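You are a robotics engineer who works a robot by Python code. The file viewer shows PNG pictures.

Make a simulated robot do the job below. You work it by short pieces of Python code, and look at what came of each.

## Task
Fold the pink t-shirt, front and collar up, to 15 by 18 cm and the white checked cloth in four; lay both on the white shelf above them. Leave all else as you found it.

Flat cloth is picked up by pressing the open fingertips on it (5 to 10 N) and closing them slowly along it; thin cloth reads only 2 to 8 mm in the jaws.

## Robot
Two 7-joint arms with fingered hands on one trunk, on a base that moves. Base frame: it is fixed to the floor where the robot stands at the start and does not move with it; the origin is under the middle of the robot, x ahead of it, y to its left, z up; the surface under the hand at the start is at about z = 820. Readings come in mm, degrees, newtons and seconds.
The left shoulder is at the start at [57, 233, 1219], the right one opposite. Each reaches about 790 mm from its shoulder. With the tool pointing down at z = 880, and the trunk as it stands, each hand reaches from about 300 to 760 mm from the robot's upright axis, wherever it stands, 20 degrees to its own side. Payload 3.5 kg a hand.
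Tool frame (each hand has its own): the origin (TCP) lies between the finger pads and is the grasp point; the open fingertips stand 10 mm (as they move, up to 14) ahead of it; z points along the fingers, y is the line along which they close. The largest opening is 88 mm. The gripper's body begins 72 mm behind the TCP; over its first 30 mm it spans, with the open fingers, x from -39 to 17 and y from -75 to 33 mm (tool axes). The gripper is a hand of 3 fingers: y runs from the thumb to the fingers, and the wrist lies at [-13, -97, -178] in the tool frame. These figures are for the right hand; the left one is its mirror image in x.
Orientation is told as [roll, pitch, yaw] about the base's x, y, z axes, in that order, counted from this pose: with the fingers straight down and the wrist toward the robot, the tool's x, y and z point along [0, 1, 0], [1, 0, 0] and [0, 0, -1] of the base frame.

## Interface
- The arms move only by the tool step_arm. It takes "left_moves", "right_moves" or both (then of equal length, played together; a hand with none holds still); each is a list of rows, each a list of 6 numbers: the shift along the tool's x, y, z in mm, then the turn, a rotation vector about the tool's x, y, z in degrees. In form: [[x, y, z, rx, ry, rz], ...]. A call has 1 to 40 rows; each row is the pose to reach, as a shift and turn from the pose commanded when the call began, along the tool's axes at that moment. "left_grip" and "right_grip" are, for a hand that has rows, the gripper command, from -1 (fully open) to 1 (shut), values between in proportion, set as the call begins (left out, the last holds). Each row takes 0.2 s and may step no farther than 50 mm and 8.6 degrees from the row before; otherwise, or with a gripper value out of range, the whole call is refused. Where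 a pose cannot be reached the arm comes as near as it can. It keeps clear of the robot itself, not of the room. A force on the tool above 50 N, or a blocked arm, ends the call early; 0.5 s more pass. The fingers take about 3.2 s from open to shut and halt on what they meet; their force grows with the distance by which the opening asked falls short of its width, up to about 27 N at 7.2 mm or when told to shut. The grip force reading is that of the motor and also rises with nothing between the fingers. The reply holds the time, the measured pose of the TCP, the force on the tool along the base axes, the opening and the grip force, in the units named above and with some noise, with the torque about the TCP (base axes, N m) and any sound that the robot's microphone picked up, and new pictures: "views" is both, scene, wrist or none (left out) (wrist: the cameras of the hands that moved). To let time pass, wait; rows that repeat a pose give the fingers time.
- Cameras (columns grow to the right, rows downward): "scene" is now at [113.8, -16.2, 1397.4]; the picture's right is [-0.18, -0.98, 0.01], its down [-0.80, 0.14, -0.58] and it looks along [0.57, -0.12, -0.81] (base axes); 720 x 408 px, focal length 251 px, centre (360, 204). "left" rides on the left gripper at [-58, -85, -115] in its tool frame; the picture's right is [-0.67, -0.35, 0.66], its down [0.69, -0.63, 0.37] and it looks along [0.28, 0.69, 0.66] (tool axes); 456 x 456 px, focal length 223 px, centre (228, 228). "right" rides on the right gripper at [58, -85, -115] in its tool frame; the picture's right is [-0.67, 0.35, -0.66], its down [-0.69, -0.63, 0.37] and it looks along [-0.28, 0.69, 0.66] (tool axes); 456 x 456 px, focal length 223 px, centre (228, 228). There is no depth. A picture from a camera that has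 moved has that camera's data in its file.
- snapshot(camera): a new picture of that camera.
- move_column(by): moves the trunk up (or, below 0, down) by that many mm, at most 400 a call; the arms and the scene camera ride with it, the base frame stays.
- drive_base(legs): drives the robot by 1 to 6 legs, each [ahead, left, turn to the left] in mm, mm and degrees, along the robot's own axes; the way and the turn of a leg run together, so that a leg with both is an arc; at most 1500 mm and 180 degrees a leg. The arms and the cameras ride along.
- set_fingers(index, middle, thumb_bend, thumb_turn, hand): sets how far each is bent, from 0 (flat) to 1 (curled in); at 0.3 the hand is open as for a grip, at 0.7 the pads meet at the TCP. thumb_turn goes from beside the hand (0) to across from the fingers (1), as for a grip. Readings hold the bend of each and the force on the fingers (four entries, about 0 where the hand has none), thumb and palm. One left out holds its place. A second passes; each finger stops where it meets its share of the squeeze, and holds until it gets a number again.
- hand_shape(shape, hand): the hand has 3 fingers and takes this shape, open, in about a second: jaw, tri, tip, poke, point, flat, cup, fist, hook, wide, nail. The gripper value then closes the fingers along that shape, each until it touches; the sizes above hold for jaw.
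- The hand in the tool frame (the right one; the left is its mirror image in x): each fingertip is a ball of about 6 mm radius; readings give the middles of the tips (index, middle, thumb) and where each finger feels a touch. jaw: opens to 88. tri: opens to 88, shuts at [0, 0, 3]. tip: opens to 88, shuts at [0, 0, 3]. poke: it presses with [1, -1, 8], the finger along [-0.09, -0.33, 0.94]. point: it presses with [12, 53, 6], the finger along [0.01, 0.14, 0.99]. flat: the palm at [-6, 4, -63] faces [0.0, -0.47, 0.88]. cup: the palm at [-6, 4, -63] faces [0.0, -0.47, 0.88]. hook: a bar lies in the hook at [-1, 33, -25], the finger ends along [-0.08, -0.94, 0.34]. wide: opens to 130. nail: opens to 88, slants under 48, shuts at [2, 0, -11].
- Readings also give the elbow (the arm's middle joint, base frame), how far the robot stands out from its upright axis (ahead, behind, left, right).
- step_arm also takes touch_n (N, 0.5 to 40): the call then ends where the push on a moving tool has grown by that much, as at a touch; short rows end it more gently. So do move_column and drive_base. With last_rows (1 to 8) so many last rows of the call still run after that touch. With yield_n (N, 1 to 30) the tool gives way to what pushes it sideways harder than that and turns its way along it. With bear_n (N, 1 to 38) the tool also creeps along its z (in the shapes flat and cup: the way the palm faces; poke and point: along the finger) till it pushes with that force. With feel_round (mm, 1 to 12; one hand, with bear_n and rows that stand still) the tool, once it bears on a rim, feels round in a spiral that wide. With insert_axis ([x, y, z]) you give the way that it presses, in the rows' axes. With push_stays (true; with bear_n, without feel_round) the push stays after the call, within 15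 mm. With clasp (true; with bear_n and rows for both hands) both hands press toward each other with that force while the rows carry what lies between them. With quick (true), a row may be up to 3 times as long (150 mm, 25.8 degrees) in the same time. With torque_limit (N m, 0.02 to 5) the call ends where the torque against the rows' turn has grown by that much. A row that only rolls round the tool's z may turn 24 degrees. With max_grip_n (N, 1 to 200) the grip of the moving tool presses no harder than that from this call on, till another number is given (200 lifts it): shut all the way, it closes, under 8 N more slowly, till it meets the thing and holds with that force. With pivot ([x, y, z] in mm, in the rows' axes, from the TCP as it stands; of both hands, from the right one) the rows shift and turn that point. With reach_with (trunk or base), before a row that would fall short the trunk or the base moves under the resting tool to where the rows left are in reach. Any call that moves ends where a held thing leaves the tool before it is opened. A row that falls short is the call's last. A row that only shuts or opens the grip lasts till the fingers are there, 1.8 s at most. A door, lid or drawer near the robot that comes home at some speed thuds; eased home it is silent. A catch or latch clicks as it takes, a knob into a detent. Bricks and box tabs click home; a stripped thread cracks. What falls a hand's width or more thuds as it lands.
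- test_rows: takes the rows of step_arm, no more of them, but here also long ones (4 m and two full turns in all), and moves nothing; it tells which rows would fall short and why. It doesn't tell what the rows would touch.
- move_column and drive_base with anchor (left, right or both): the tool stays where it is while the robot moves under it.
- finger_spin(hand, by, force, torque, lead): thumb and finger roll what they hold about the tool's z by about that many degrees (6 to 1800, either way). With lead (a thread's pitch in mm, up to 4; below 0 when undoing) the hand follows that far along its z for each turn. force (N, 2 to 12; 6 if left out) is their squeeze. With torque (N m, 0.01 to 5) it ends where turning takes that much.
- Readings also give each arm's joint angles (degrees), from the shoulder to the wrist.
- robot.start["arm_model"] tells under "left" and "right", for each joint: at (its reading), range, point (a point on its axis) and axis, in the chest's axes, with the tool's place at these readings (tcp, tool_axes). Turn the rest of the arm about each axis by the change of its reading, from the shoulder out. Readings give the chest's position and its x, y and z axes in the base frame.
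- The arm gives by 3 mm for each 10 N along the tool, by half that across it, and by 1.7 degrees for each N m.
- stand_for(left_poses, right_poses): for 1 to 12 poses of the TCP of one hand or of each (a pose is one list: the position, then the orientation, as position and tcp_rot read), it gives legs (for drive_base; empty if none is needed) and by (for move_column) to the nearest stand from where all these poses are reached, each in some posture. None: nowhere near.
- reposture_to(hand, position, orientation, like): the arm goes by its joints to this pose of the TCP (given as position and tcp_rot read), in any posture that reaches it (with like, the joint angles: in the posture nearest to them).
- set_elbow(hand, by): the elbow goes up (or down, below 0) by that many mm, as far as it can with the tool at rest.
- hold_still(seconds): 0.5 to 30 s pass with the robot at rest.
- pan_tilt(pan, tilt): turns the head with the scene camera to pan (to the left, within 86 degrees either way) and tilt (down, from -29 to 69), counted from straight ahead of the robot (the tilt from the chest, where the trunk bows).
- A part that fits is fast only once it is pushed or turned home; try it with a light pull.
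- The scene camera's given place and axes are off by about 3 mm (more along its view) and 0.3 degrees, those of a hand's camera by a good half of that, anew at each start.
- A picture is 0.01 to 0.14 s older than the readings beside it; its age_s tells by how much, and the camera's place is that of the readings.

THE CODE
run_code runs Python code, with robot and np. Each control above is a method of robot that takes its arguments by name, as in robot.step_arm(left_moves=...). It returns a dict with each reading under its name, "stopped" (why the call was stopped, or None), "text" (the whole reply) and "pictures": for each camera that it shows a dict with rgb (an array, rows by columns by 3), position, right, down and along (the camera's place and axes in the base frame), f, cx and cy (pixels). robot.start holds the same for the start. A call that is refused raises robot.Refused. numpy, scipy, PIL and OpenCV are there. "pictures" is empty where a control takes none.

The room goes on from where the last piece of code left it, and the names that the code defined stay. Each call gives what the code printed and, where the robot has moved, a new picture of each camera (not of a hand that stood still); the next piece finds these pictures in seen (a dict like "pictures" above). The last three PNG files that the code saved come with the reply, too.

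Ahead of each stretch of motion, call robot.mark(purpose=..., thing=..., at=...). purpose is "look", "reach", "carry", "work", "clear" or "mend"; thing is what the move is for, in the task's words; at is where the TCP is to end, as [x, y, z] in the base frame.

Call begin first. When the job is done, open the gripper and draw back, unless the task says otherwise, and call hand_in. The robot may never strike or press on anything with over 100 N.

Request:
begin()

```text
The code runs in /workdir/runs/start0.
time_s: 0.0
left_position: [463.0, -65.7, 1062.7]
left_tcp_rot: [0.1, 0.1, 0.0]
left_contact_force: [0.0, 0.0, 0.0]
left_wrist_torque: [0.0, 0.0, 0.0]
left_width: 87.6
left_grasp_force: 0.0
left_shape: jaw
left_bend: [0.3, 0.3, 0.3, 0.97]
left_finger forces: [0.0, 0.1, 0.0, 0.0, 0.0, 0.0]
left_fingertips: [[-4.7, 48.4, 1.5], [9.4, 49.8, 3.4], [0.4, -50.4, 1.0]]
left_joint angles: [106.4, 27.8, -82.5, 101.0, 96.3, -101.4, 130.2]
left_elbow: [352.0, 233.0, 1286.0]
right_position: [354.4, -438.0, 1029.8]
right_tcp_rot: [0.1, 0.1, 0.0]
right_contact_force: [0.0, 0.0, 0.0]
right_wrist_torque: [0.0, 0.0, 0.0]
right_width: 87.6
right_grasp_force: 0.1
right_shape: jaw
right_bend: [0.3, 0.3, 0.3, 0.97]
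right_finger forces: [0.0, 0.0, 0.1, 0.1, 0.0, 0.0]
right_fingertips: [[5.0, 49.5, 2.5], [-9.0, 50.6, 3.5], [0.1, -50.0, 1.3]]
right_joint angles: [22.7, 134.2, -46.8, 130.7, 86.6, -16.0, 45.8]
right_elbow: [34.0, -471.0, 1392.0]
trunk travel left (down, up): [-274.0, 180.0]
robot x, y, heading: [0.1, -0.5, -0.0]
stands out: [530.0, 230.0, 310.0, 540.0]
chest position: [-1.0, -1.9, 1198.4]
chest axes: [[0.996, 0.0002, -0.0896], [0.0, 1.0, 0.0016], [0.0896, -0.0016, 0.996]]
head pan, tilt: [-10.3, 49.2]
at 0 s; pictures: scene, right, left
```

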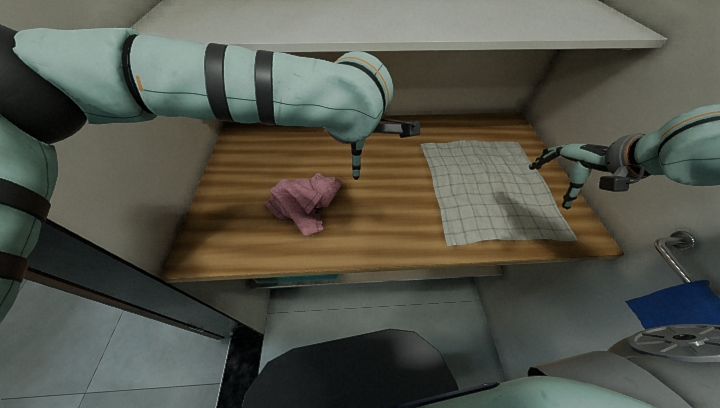

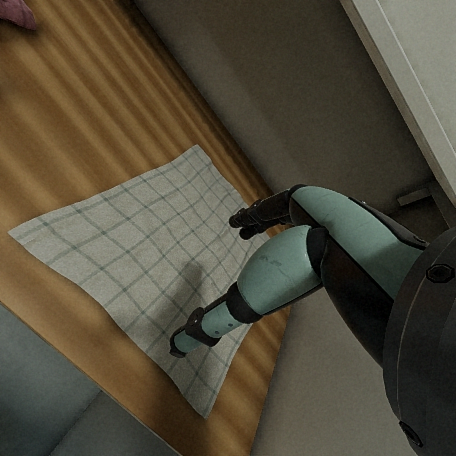

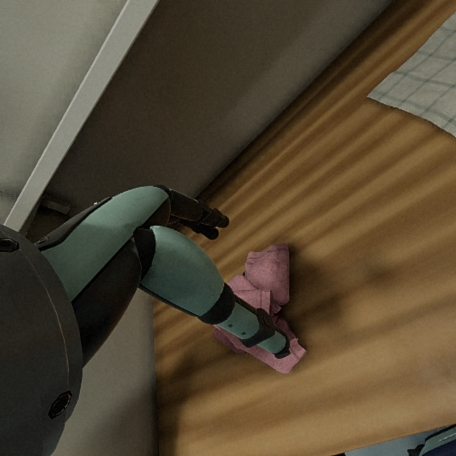

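```python
import numpy as np, cv2, json
from PIL import Image
s=robot.start
print(s.keys())
for k,v in s.items():
    if k not in('pictures','text'): print(k,v)
for c,p in s['pictures'].items():
    print(c,{k:(v if k!='rgb' else v.shape) for k,v in p.items()})
def save(img,name,sc=1):
    im=Image.fromarray(img)
    if sc!=1: im=im.resize((int(im.width*sc),int(im.height*sc)),Image.LANCZOS)
    im.save(name)
save(s['pictures']['scene']['rgb'],'a.png',2)
save(s['pictures']['scene']['rgb'][150:260,240:370],'b.png',7)
import os; print(os.getcwd(), os.listdir('.'))
```

```text
dict_keys(['stopped', 'text', 'time_s', 'left_position', 'left_tcp_rot', 'left_contact_force', 'left_wrist_torque', 'left_width', 'left_grasp_force', 'left_shape', 'left_bend', 'left_finger forces', 'left_fingertips', 'left_joint angles', 'left_elbow', 'right_position', 'right_tcp_rot', 'right_contact_force', 'right_wrist_torque', 'right_width', 'right_grasp_force', 'right_shape', 'right_bend', 'right_finger forces', 'right_fingertips', 'right_joint angles', 'right_elbow', 'trunk travel left (down, up)', 'robot x, y, heading', 'stands out', 'chest position', 'chest axes', 'head pan, tilt', 'pictures', 'arm_model'])
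stopped None
time_s 0.0
left_position [463.0, -65.7, 1062.7]
left_tcp_rot [0.1, 0.1, 0.0]
left_contact_force [0.0, 0.0, 0.0]
left_wrist_torque [0.0, 0.0, 0.0]
left_width 87.6
left_grasp_force 0.0
left_shape jaw
left_bend [0.3, 0.3, 0.3, 0.97]
left_finger forces [0.0, 0.1, 0.0, 0.0, 0.0, 0.0]
left_fingertips [[-4.7, 48.4, 1.5], [9.4, 49.8, 3.4], [0.4, -50.4, 1.0]]
left_joint angles [106.4, 27.8, -82.5, 101.0, 96.3, -101.4, 130.2]
left_elbow [352.0, 233.0, 1286.0]
right_position [354.4, -438.0, 1029.8]
right_tcp_rot [0.1, 0.1, 0.0]
right_contact_force [0.0, 0.0, 0.0]
right_wrist_torque [0.0, 0.0, 0.0]
right_width 87.6
right_grasp_force 0.1
right_shape jaw
right_bend [0.3, 0.3, 0.3, 0.97]
right_finger forces [0.0, 0.0, 0.1, 0.1, 0.0, 0.0]
right_fingertips [[5.0, 49.5, 2.5], [-9.0, 50.6, 3.5], [0.1, -50.0, 1.3]]
right_joint angles [22.7, 134.2, -46.8, 130.7, 86.6, -16.0, 45.8]
right_elbow [34.0, -471.0, 1392.0]
trunk travel left (down, up) [-274.0, 180.0]
robot x, y, heading [0.1, -0.5, -0.0]
stands out [530.0, 230.0, 310.0, 540.0]
chest position [-1.0, -1.9, 1198.4]
chest axes [[0.996, 0.0002, -0.0896], [0.0, 1.0, 0.0016], [0.0896, -0.0016, 0.996]]
head pan, tilt [-10.3, 49.2]
arm_model {'left': {'at': [106.42, 27.79, -82.45, 100.95, 96.33, -101.37, 130.19], 'range': [[-66.0, 170.0], [-23.0, 147.0], [-147.0, 147.0], [2.0, 144.0], [-164.0, 164.0], [-164.0, 164.0], [-172.0, 172.0]], 'point': [[37.3, 174.9, 0.7], [56.4, 234.8, 25.1], [141.5, 243.3, 54.1], [344.1, 234.7, 118.6], [367.6, 142.0, 111.0], [359.1, -49.1, 76.9], [396.1, -49.2, 36.2]], 'axis': [[0.0005, -0.9558, -0.294], [-0.2846, -0.282, 0.9162], [-0.9422, -0.0941, -0.3216], [0.3054, 0.1541, -0.9397], [0.0435, 0.9835, 0.1754], [-0.8261, 0.5585, -0.0752], [-0.6718, 0.0017, 0.7407]], 'slides': [False, False, False, False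, False, False, False], 'tcp': [471.7, -62.2, -91.3], 'tool_axes': [[-0.0001, 1.0, -0.0024], [0.9959, 0.0003, 0.0908], [0.0908, -0.0023, -0.9959]]}, 'right': {'at': [22.72, 134.21, -46.84, 130.75, 86.62, -16.0, 45.81], 'range': [[-66.0, 170.0], [-23.0, 147.0], [-147.0, 147.0], [2.0, 144.0], [-164.0, 164.0], [-164.0, 164.0], [-172.0, 172.0]], 'point': [[37.3, -171.1, 1.3], [45.0, -238.0, 2.9], [29.0, -303.6, 62.9], [17.2, -468.7, 196.6], [101.6, -477.9, 152.1], [254.0, -447.0, 35.5], [291.0, -447.1, -5.3]], 'axis': [[-0.0008, -0.9549, 0.2971], [-0.9216, -0.1146, -0.3708], [-0.177, -0.7261, 0.6644], [0.436, 0.5473, 0.7144], [0.784, 0.1587, -0.6001], [0.7964, -0.6029, 0.0475], [0.6714, -0.0011, -0.7411]], 'slides': [False, False, False, False, False, False, False], 'tcp': [366.6, -434.6, -132.9], 'tool_axes': [[-0.0006, 1.0, -0.0021], [0.9959, 0.0008, 0.0902], [0.0902, -0.002, -0.9959]]}}
scene {'position': array([ 113.8,  -16.2, 1397.4]), 'right': array([-0.1781, -0.9839,  0.0144]), 'down': array([-0.8001,  0.1363, -0.5842]), 'along': array([ 0.5728, -0.1156, -0.8115]), 'f': 250.6, 'cx': 360.0, 'cy': 204.0, 'age_s': 0.03, 'rgb': (408, 720, 3)}
right {'position': array([ 270.1, -380.6, 1144.9]), 'right': array([ 0.3495, -0.6701,  0.6549]), 'down': array([-0.6294, -0.6856, -0.3657]), 'along': array([ 0.694 , -0.2844, -0.6614]), 'f': 222.7, 'cx': 228.0, 'cy': 228.0, 'age_s': 0.021, 'rgb': (456, 456, 3)}
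left {'position': array([ 377.5, -124.3, 1177.9]), 'right': array([-0.3488, -0.6697, -0.6557]), 'down': array([-0.6295,  0.6857, -0.3654]), 'along': array([ 0.6944,  0.2853, -0.6607]), 'f': 222.7, 'cx': 228.0, 'cy': 228.0, 'age_s': 0.043, 'rgb': (456, 456, 3)}
/workdir/runs/start0 ['now.json', '.link', '.new', 'a.png', '.mark', '.shown', 'printed.txt', 'pics', 'b.png']
at 0 s; pictures: a.png, b.png
```

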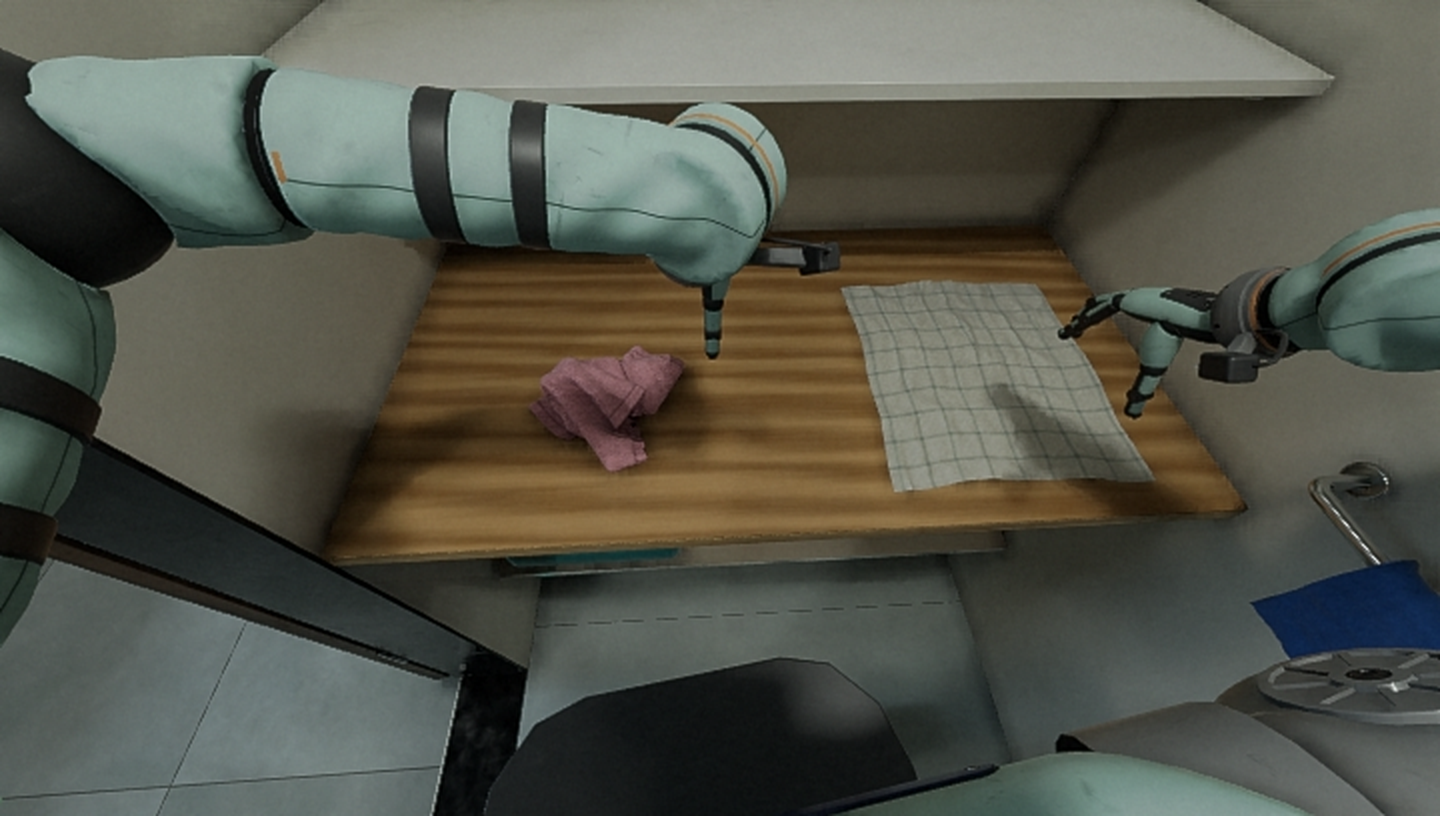

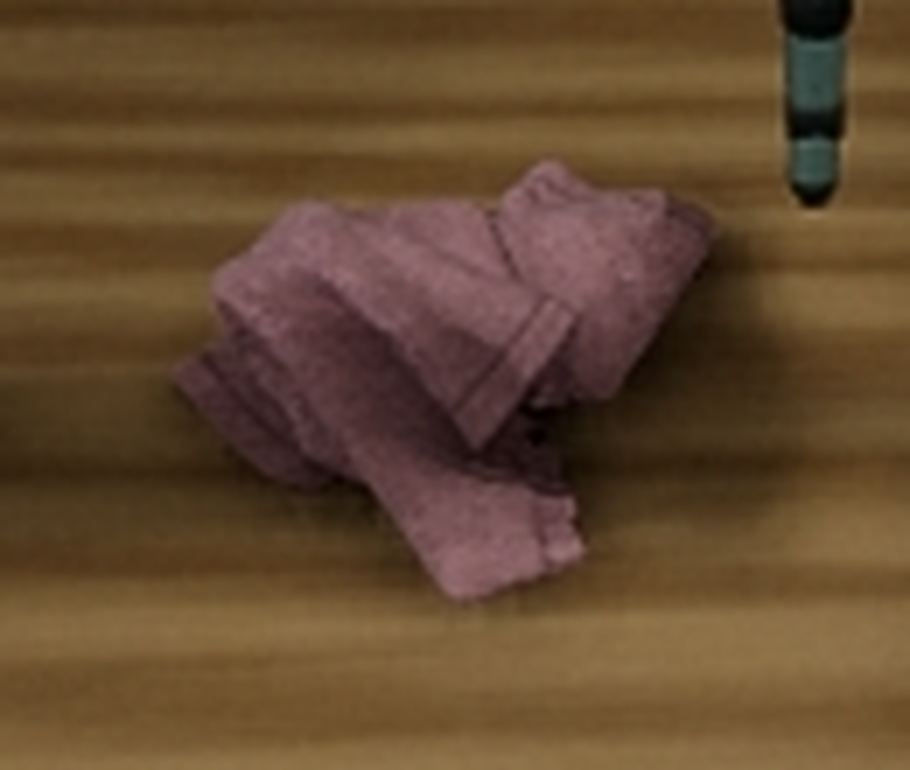

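```python
from scipy.spatial.transform import Rotation as Rot
np.set_printoptions(precision=1,suppress=True)
def ray(p,u,v):
    d=p['along']+p['right']*(u-p['cx'])/p['f']+p['down']*(v-p['cy'])/p['f']
    return np.array(p['position'],float),d/np.linalg.norm(d)
def onz(p,u,v,z=820):
    o,d=ray(p,u,v); return o+d*(z-o[2])/d[2]
def proj(p,X):
    X=np.asarray(X,float)-p['position']
    a=X@p['along']
    return np.stack([p['cx']+p['f']*(X@p['right'])/a,p['cy']+p['f']*(X@p['down'])/a],-1)
def tri(*obs):
    A=np.zeros((3,3));b=np.zeros(3);rs=[]
    for p,u,v in obs:
        o,d=ray(p,u,v);M=np.eye(3)-np.outer(d,d);A+=M;b+=M@o;rs.append((o,M))
    X=np.linalg.solve(A,b)
    return X,[round(float(np.linalg.norm(M@(X-o))),1) for o,M in rs]
def ortho(p,xr=(250,850),yr=(-700,450),z=820,res=1.0,grid=50,name=None,gain=1.0):
    xs=np.arange(xr[1],xr[0],-res);ys=np.arange(yr[1],yr[0],-res)
    X,Y=np.meshgrid(xs,ys,indexing='ij')
    P=np.stack([X,Y,np.full_like(X,z)],-1)
    uv=proj(p,P).astype(np.float32)
    bad=((P-p['position'])@p['along'])<1
    uv[bad]=-10
    im=cv2.remap(p['rgb'],uv[...,0]-0.5,uv[...,1]-0.5,cv2.INTER_CUBIC)
    im=np.clip(im.astype(float)*gain,0,255).astype(np.uint8)
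    if grid:
        ov=im.copy()
        for x in range(int(np.ceil(xr[0]/grid))*grid,int(xr[1])+1,grid):
            r=int((xr[1]-x)/res);cv2.line(ov,(0,r),(im.shape[1],r),(0,255,255),1)
        for y in range(int(np.ceil(yr[0]/grid))*grid,int(yr[1])+1,grid):
            c=int((yr[1]-y)/res);cv2.line(ov,(c,0),(c,im.shape[0]),(0,255,255),1)
        im=cv2.addWeighted(im,0.8,ov,0.2,0)
        for x in range(int(np.ceil(xr[0]/grid))*grid,int(xr[1])+1,grid):
            r=int((xr[1]-x)/res);cv2.putText(im,str(x),(2,r-2),0,0.4,(255,255,0),1)
        for y in range(int(np.ceil(yr[0]/grid))*grid,int(yr[1])+1,grid):
            c=int((yr[1]-y)/res);cv2.putText(im,str(y),(c+2,12),0,0.4,(255,255,0),1)
    if name: Image.fromarray(im).save(name)
    return im
S0=s['pictures']['scene'];R0=s['pictures']['right'];L0=s['pictures']['left']
ortho(S0,name='a.png',gain=1.3)
print('cloth corners')
for a,b in [((421,144),(197,145)),((447,246),(9,232)),((577,240),(206,418))]:
    print(tri((S0,*a),(R0,*b)))
print(tri((S0,421,144),(L0,367,97),(R0,197,145)))
for uv in [(421,144),(518,142),(447,246),(577,240),(162,280),(623,254),(524,114),(222,122)]:
    print(uv,onz(S0,*uv))
save(R0['rgb'],'b.png',2);save(L0['rgb'],'c.png',2)
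```

```text
cloth corners
(array([ 729.7, -347.4,  824.7]), [1.5, 1.5])
(array([ 353.1, -291.9,  823.4]), [0.1, 0.1])
(array([ 306.8, -619.6,  835.6]), [0.3, 0.3])
(array([ 729.5, -347.2,  824.1]), [2.1, 1.3, 0.9])
(421, 144) [ 736.9 -351.3  820. ]
(518, 142) [ 691.7 -691.7  820. ]
(447, 246) [ 354.4 -293.5  820. ]
(577, 240) [ 312.4 -636.1  820. ]
(162, 280) [385.7 389.8 820. ]
(623, 254) [ 256.9 -725.2  820. ]
(524, 114) [ 838.7 -804.3  820. ]
(222, 122) [971.  334.5 820. ]
at 0 s; pictures: a.png, b.png, c.png
```

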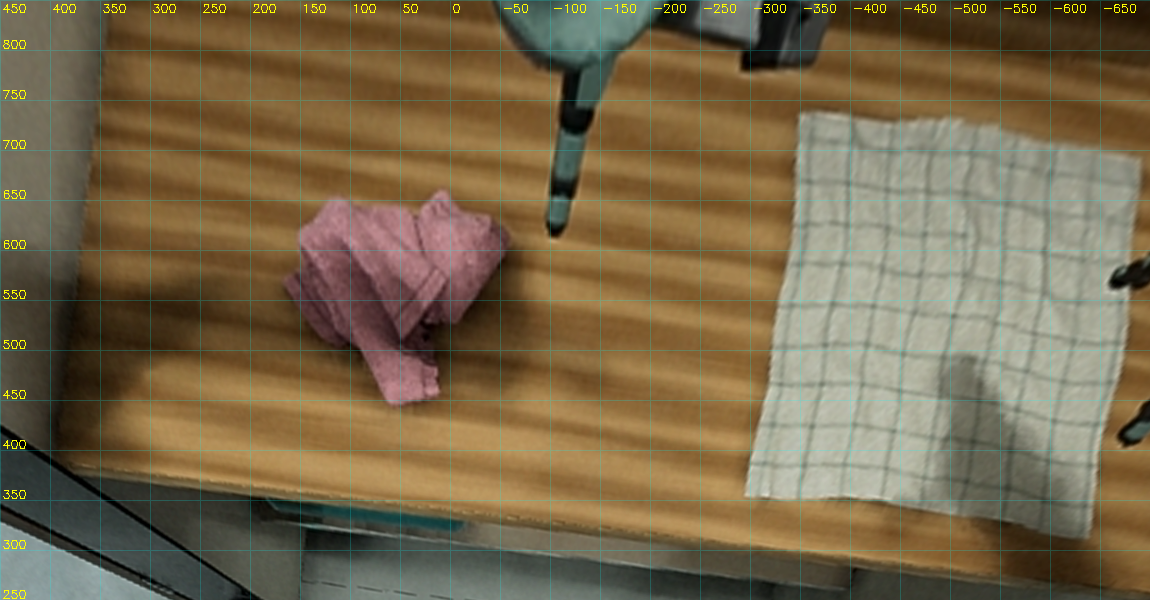

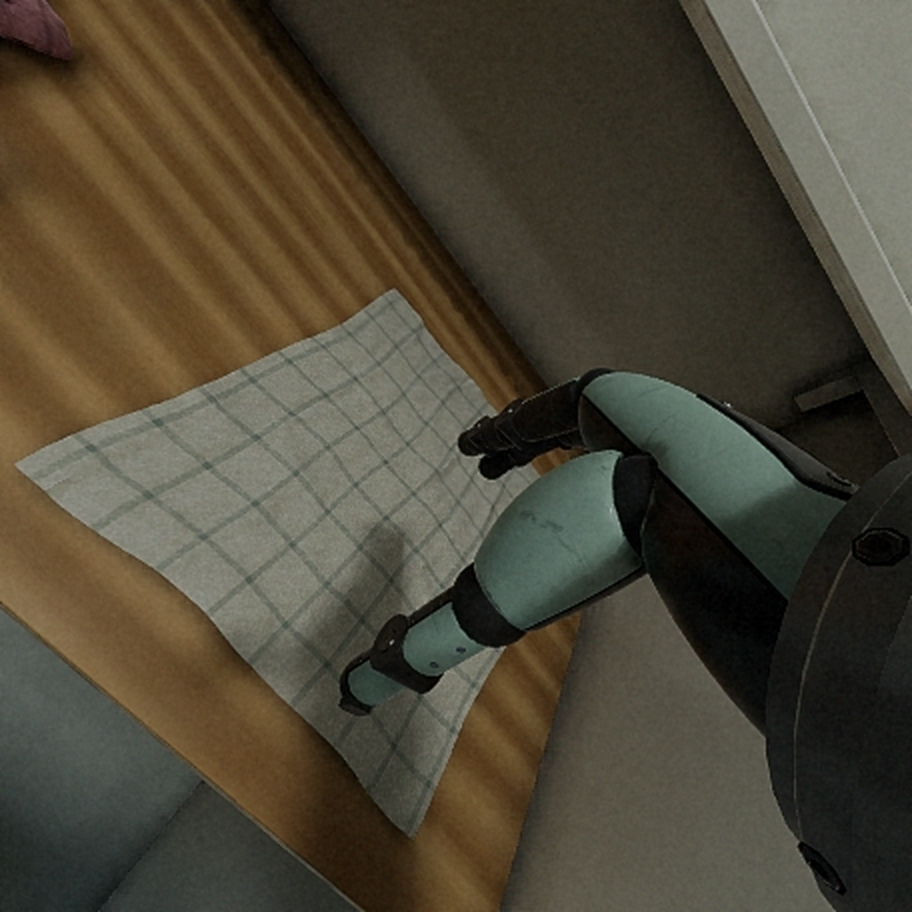

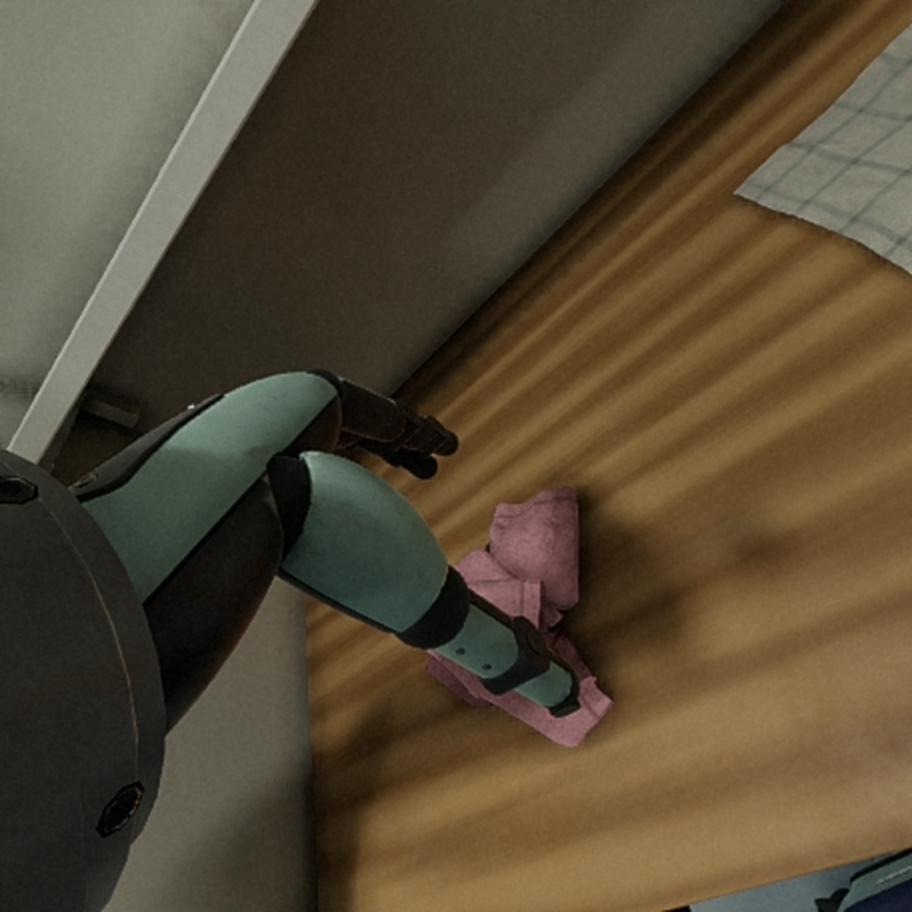

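```python
def plane(p,a,b):
    o,d1=ray(p,*a);_,d2=ray(p,*b);n=np.cross(d1,d2);n/=np.linalg.norm(n);return n,n@o
def line_at(pls,y):
    A=np.array([[n[0],n[2]] for n,c in pls]);b=np.array([c-n[1]*y for n,c in pls])
    x=np.linalg.lstsq(A,b,rcond=None)[0];return x,A@x-b
top=[plane(S0,(400,42),(655,39.5)),plane(L0,(126.5,0),(4,224)),plane(R0,(377,0),(456,151))]
bot=[plane(S0,(400,50.5),(655,48)),plane(L0,(159,0),(22,231)),plane(R0,(340,0),(456,233))]
for y in(200,0,-300,-600):
    print(y,line_at(top,y),line_at(bot,y),line_at(top[:2],y),line_at(bot[:2],y))
save(S0['rgb'][0:130,300:720],'a.png',3.5)
save(S0['rgb'][0:140,0:300],'b.png',4)
```

```text
200 (array([ 704.7, 1177.3]), array([-0.4, -2.2, -1.8])) (array([ 689.3, 1166.3]), array([1.4, 6.7, 5.4])) (array([ 698. , 1179.4]), array([-0.,  0.])) (array([ 712. , 1158.3]), array([ 0., -0.]))
0 (array([ 678.1, 1178.2]), array([-0.3, -1.7, -1.4])) (array([ 673.1, 1163.6]), array([0.6, 2.9, 2.3])) (array([ 672.8, 1179.9]), array([-0.,  0.])) (array([ 682.8, 1160.1]), array([ 0., -0.]))
-300 (array([ 638.2, 1179.5]), array([-0.2, -1. , -0.9])) (array([ 648.7, 1159.5]), array([-0.6, -2.9, -2.3])) (array([ 635. , 1180.5]), array([-0.,  0.])) (array([ 638.9, 1162.9]), array([ 0., -0.]))
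-600 (array([ 598.3, 1180.8]), array([-0.1, -0.4, -0.3])) (array([ 624.4, 1155.4]), array([-1.8, -8.7, -7. ])) (array([ 597.2, 1181.2]), array([-0.,  0.])) (array([ 595. , 1165.7]), array([ 0., -0.]))
at 0 s; pictures: a.png, b.png
```

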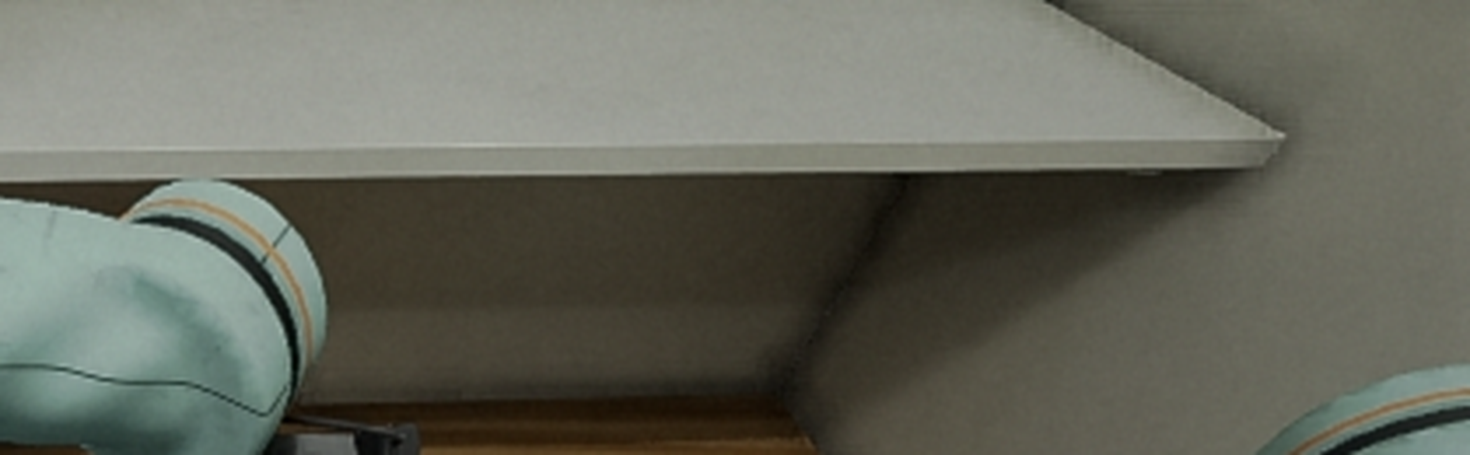

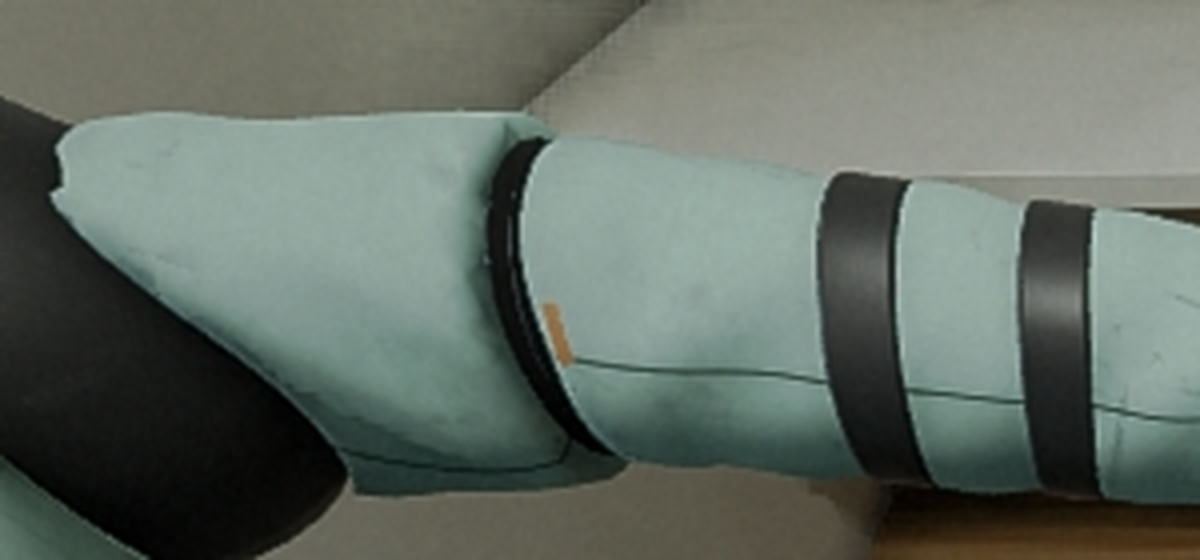

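```python
from scipy.spatial.transform import Slerp
from scipy.interpolate import PchipInterpolator, CubicSpline
TH=np.radians(-6.6)
RT=Rot.from_euler('z',TH).as_matrix()
def W(A,B,z): return RT@np.array([A,B,z],float)      # table frame -> base
def Tb(X): return np.asarray(X,float)@RT               # base -> table frame
RB=np.array([[0,1,0],[1,0,0],[0,0,-1]],float).T
def Rrpy(r,p,y): return Rot.from_euler('xyz',[r,p,y],degrees=True).as_matrix()@RB
def rpy(R): return Rot.from_matrix(R@RB.T).as_euler('xyz',degrees=True)
def OR(yaw=0,pitch=0,roll=0): return RT@Rrpy(roll,pitch,yaw)   # orientation in the table frame
st=dict(s)
def upd(r):
    for k,v in r.items():
        if k!='pictures': st[k]=v
    return r
def pose(h): return np.array(st[h+'_position'],float),Rrpy(*st[h+'_tcp_rot'])
def show(r=None,hs=('left','right')):
    if r is not None: print('t',r.get('time_s'),'stopped:',r.get('stopped'))
    for h in hs:
        p,R=pose(h)
        print(h,'T',Tb(p),'rpy',rpy(RT.T@R),'F',st[h+'_contact_force'],'w',st[h+'_width'],'gf',st[h+'_grasp_force'],'ff',st[h+'_finger forces'],'elb',Tb(st[h+'_elbow']),'q',np.round(st[h+'_joint angles']))
def dense(p0,R0,wps,N=400):
    P=[p0]+[np.asarray(w[0],float) for w in wps];Rs=[R0]
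    for w in wps: Rs.append(w[1] if w[1] is not None else Rs[-1])
    P=np.array(P);Q=Rot.from_matrix(Rs)
    d=[max(np.linalg.norm(P[i+1]-P[i]),5*np.degrees((Q[i].inv()*Q[i+1]).magnitude()),1e-3) for i in range(len(P)-1)]
    return P,Q,np.array(d)
def plan(L=None,R=None,v=40,n=None,hold=0,start=None,ease=True):
    hs={h:w for h,w in(('left',L),('right',R)) if w}
    D={}
    for h,w in hs.items():
        p0,R0=(start[h] if start and h in start else pose(h));D[h]=dense(p0,R0,w)+(p0,R0)
    same=len(set(len(w) for w in hs.values()))==1
    if same:
        d=np.max([D[h][2] for h in hs],0)
    out={}
    tot=d.sum() if same else max(D[h][2].sum() for h in hs)
    n0=n or max(2,int(np.ceil(tot/v))+(1 if ease else 0))
    while True:
        if ease:
            w_=np.minimum(1,np.minimum((np.arange(n0)+0.75)/1.75,(n0-np.arange(n0)-0.4)/1.75))
        else: w_=np.ones(n0)
        u=np.cumsum(w_)/w_.sum();u=np.clip(u,0,1)
        ok=True
        for h in hs:
            P,Q,dd,p0,R0=D[h]
            if same: dd=d
            t=np.r_[0,np.cumsum(dd)]/dd.sum();t[-1]=1
            pp=PchipInterpolator(t,P)(u);qq=Slerp(t,Q)(u)
            rows=np.c_[(pp-p0)@R0,np.degrees((Rot.from_matrix(R0).inv()*qq).as_rotvec())]
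            allp=np.vstack([p0,pp]);allq=Rot.from_matrix(np.concatenate([R0[None],qq.as_matrix()]))
            if np.linalg.norm(np.diff(allp,axis=0),axis=1).max()>49 or np.degrees((allq[:-1].inv()*allq[1:]).magnitude()).max()>8.3: ok=False
            rows=np.vstack([rows]+[rows[-1:]]*hold)
            out[h+'_moves']=np.round(rows,2).tolist()
        if ok: break
        n0+=1
    return out
def test(L=None,R=None,**k):
    r=robot.test_rows(**plan(L,R,**k));print(r['text']);return r
def go(L=None,R=None,v=40,n=None,hold=0,start=None,ease=True,quiet=False,**k):
    r=upd(robot.step_arm(**plan(L,R,v,n,hold,start,ease),**k))
    if not quiet: show(r,[h for h,w in(('left',L),('right',R)) if w])
    return r
def G(w): return float(np.clip(1-2*w/88,-1,1))
def mark(p,t,at): robot.mark(purpose=p,thing=t,at=[round(float(x),1) for x in at])
def orthoT(p,Ar=(300,930),Br=(-720,460),z=822,res=1.0,grid=50,name=None,gain=1.3,pts=None):
    q=dict(p)
    for k in('position','right','down','along'): q[k]=Tb(p[k])
    im=ortho(q,Ar,Br,z,res,grid,None,gain)
    if pts is not None:
        for a in pts: cv2.circle(im,(int((Br[1]-a[1])/res),int((Ar[1]-a[0])/res)),4,(0,255,0),1)
    if name: Image.fromarray(im).save(name)
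    return im
show()
r=test(L=[(W(520,200,980),OR(0))]);print({k:v for k,v in r.items() if k!='text'})
orthoT(S0,name='a.png')
orthoT(L0,(400,720),(-60,280),z=840,res=0.4,name='b.png',gain=1.5)
orthoT(S0,(400,720),(-60,280),z=840,res=0.4,name='c.png',gain=1.5)
for uv in [(325,0),(595,0),(162,0),(133,27),(666,39)]: print(uv,Tb(onz(S0,*uv,1180)))
for uv in [(263,335),(271,288),(474,277),(238,325)]: print(uv,Tb(onz(S0,*uv,0)))
```

```text
left T [ 467.5  -12.  1062.7] rpy [0.1 0.1 6.6] F [0.0, 0.0, 0.0] w 87.6 gf 0.0 ff [0.0, 0.1, 0.0, 0.0, 0.0, 0.0] elb [ 322.9  271.9 1286. ] q [ 106.   28.  -82.  101.   96. -101.  130.]
right T [ 402.4 -394.4 1029.8] rpy [0.1 0.1 6.6] F [0.0, 0.0, 0.0] w 87.6 gf 0.1 ff [0.0, 0.0, 0.1, 0.1, 0.0, 0.0] elb [  87.9 -464.  1392. ] q [ 23. 134. -47. 131.  87. -16.  46.]
every row is in reach
left fingertips at the last pose, as now bent (base frame): [[587.0, 129.0, 979.0], [589.0, 143.0, 978.0], [489.0, 146.0, 980.0]]
{'stopped': None, 'every row is in reach': '', 'left fingertips at the last pose, as now bent (base frame)': [[587.0, 129.0, 979.0], [589.0, 143.0, 978.0], [489.0, 146.0, 980.0]], 'pictures': {}}
(325, 0) [ 919.6   32.4 1180. ]
(595, 0) [ 912.  -690.8 1180. ]
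(162, 0) [ 923.9  437.7 1180. ]
(133, 27) [ 754.9  432.  1180. ]
(666, 39) [ 666.3 -691.5 1180. ]
(263, 335) [343.1 445.1   0. ]
(271, 288) [574.9 438.6   0. ]
(474, 277) [ 569.4 -705.6    0. ]
(238, 325) [396.8 578.2   0. ]
at 0 s; pictures: scene, a.png, b.png, c.png
```

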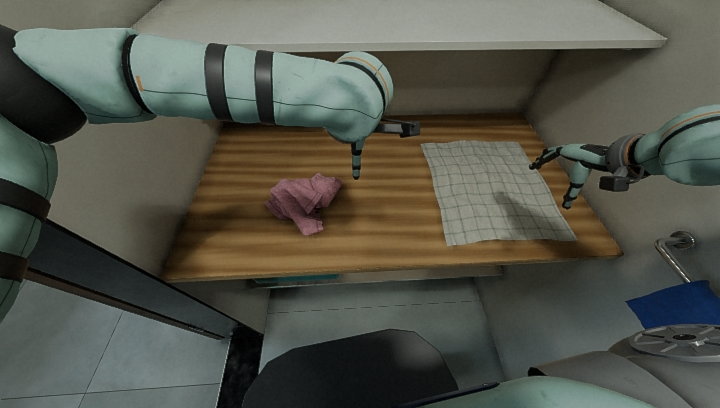

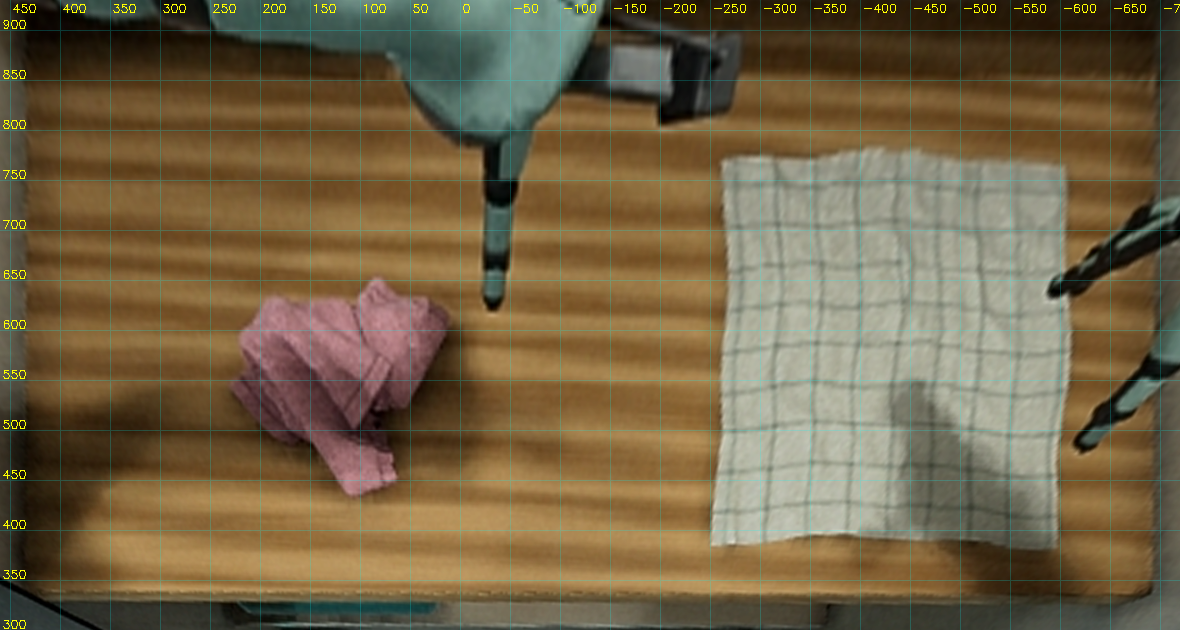

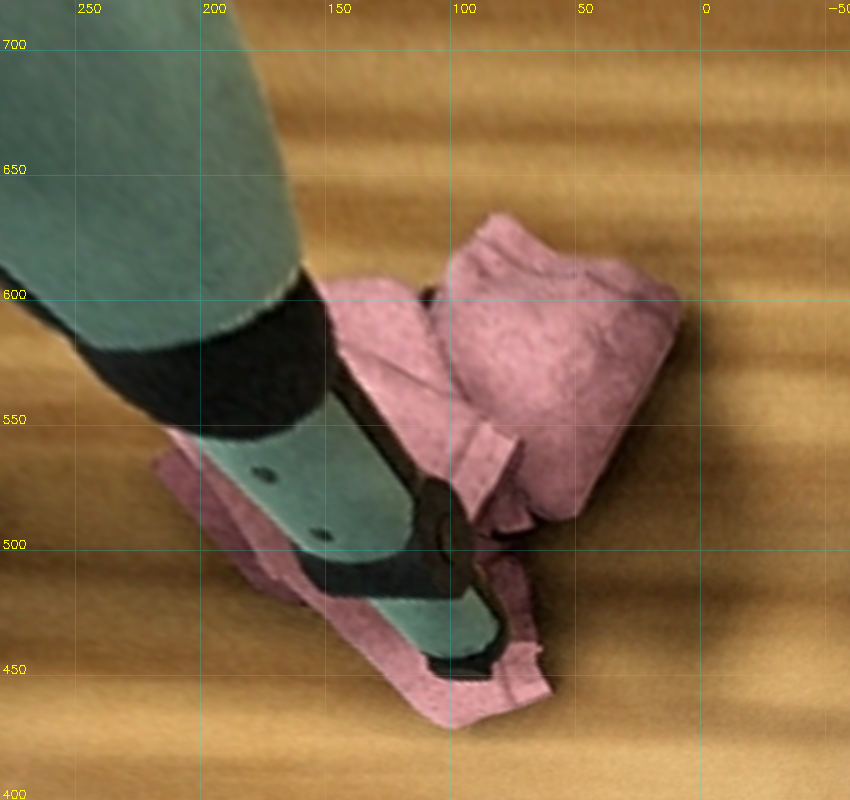

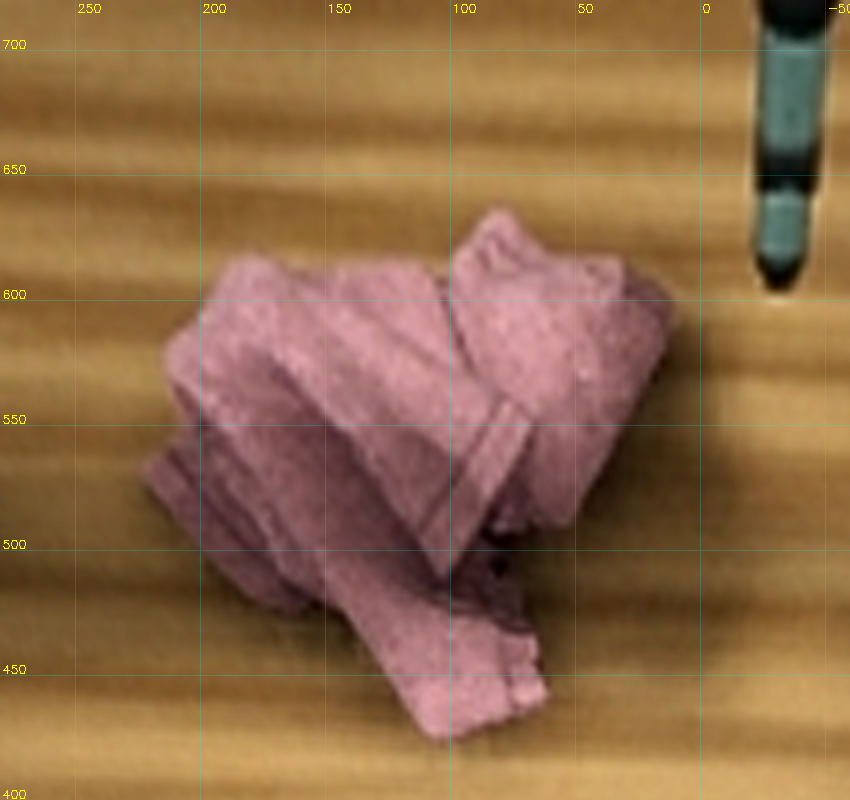

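```python
Lw=[(W(500,225,950),OR(-15))];Rw=[(W(510,-50,950),OR(35))]
test(Lw,Rw)
mark('reach','pink t-shirt',Lw[-1][0])
r=go(Lw,Rw,v=40,left_grip=G(60),right_grip=G(60),views='both')
P=r['pictures'];L1,R1,S1=P['left'],P['right'],P['scene']
orthoT(L1,(400,680),(-20,260),z=840,res=0.3,name='a.png',gain=1.5)
orthoT(R1,(400,680),(-20,260),z=840,res=0.3,name='b.png',gain=1.5)
```

```text
every row is in reach
left fingertips at the last pose, as now bent (base frame): [[565.0, 144.0, 949.0], [571.0, 157.0, 948.0], [475.0, 185.0, 950.0]]
right fingertips at the last pose, as now bent (base frame): [[540.0, -79.0, 949.0], [548.0, -91.0, 948.0], [456.0, -131.0, 950.0]]
t 3.4 stopped: None
left T [498.9 225.6 951.2] rpy [  0.   -0.2 -15. ] F [0.4, -1.2, -0.8] w 62.1 gf 0.0 ff [0.1, 0.1, 0.0, 0.0, 0.1, 0.1] elb [ 223.   473.8 1202. ] q [ 76.  65. -79. 110.  70. -59.  70.]
right T [509.1 -49.  951.5] rpy [ 0.1  0.1 35. ] F [-0.6, -0.8, -0.6] w 59.6 gf 0.0 ff [0.0, 0.0, 0.0, 0.0, 0.0, 0.0] elb [ 321.4 -376.6 1093. ] q [ 55.  49. -50. 112.  72. -83.  63.]
at 3 s; pictures: scene, right, left, a.png, b.png
```

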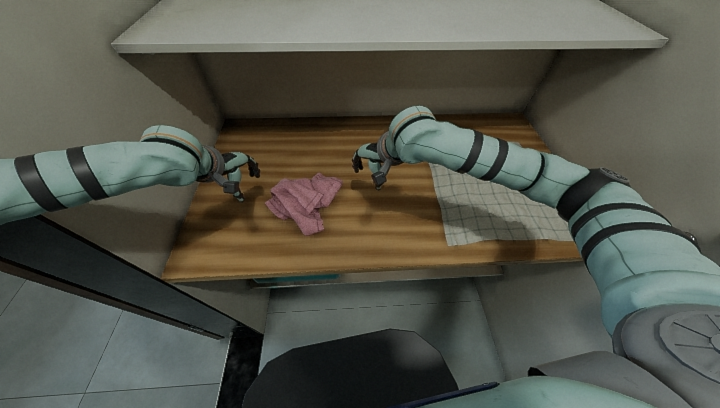

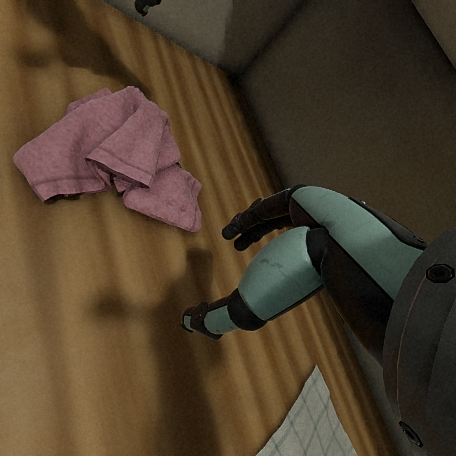

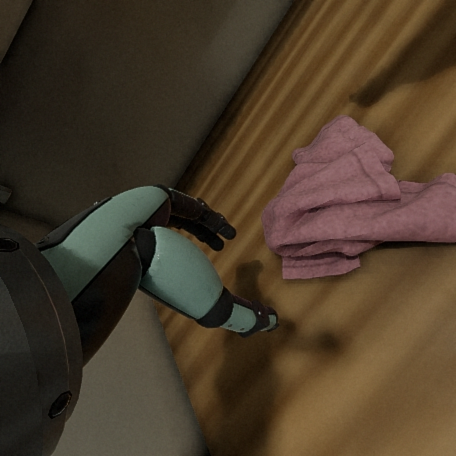

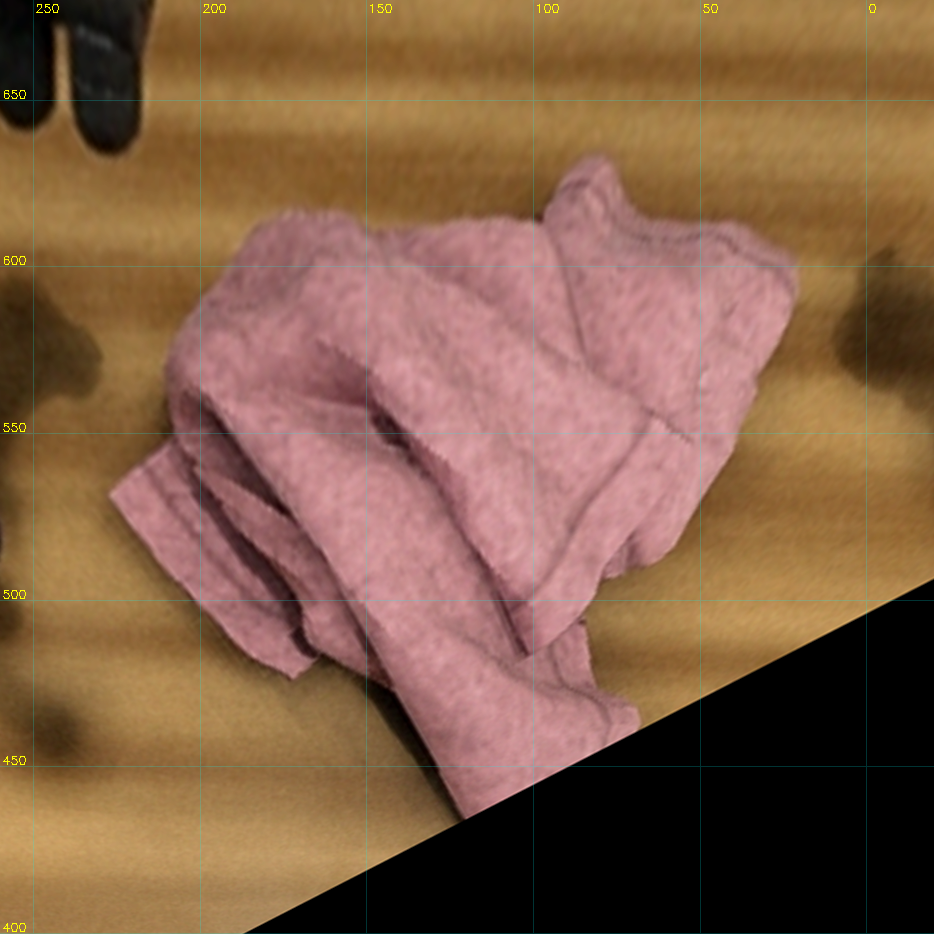

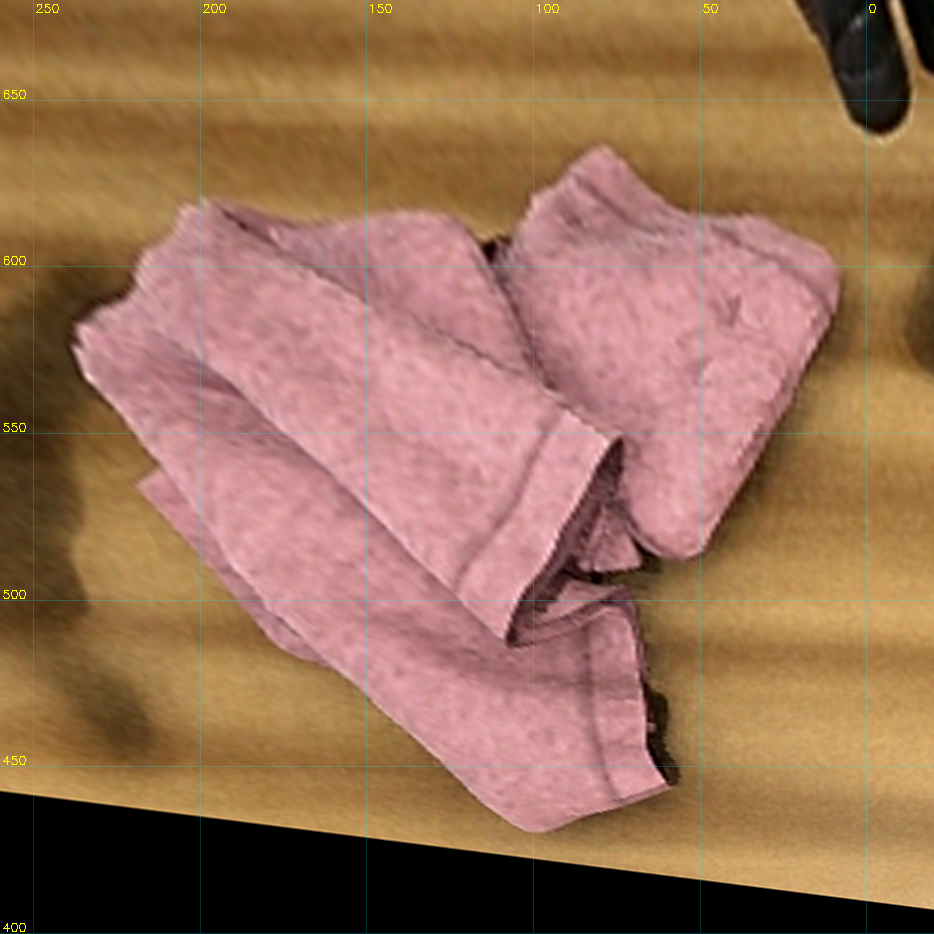

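```python
def crop(p,box,sc,name,gain=1.5,gam=1.0,grid=20):
    x0,y0,x1,y1=box
    im=p['rgb'][y0:y1,x0:x1].astype(float)/255
    im=(np.clip(im**gam*gain,0,1)*255).astype(np.uint8)
    im=np.array(Image.fromarray(im).resize((int((x1-x0)*sc),int((y1-y0)*sc)),Image.LANCZOS))
    if grid:
        for x in range(-(-x0//grid)*grid,x1,grid):
            c=int((x-x0)*sc);cv2.line(im,(c,0),(c,8),(255,255,0),1);cv2.putText(im,str(x),(c+2,18),0,0.4,(255,255,0),1)
        for y in range(-(-y0//grid)*grid,y1,grid):
            c=int((y-y0)*sc);cv2.line(im,(0,c),(8,c),(255,255,0),1);cv2.putText(im,str(y),(10,c+4),0,0.4,(255,255,0),1)
    if name: Image.fromarray(im).save(name)
    return im
crop(R1,(0,70,220,245),5.5,'a.png',1.5,0.8)
crop(L1,(250,100,456,295),5.5,'b.png',1.5,0.8)
```

```text
at 3 s; pictures: a.png, b.png
```

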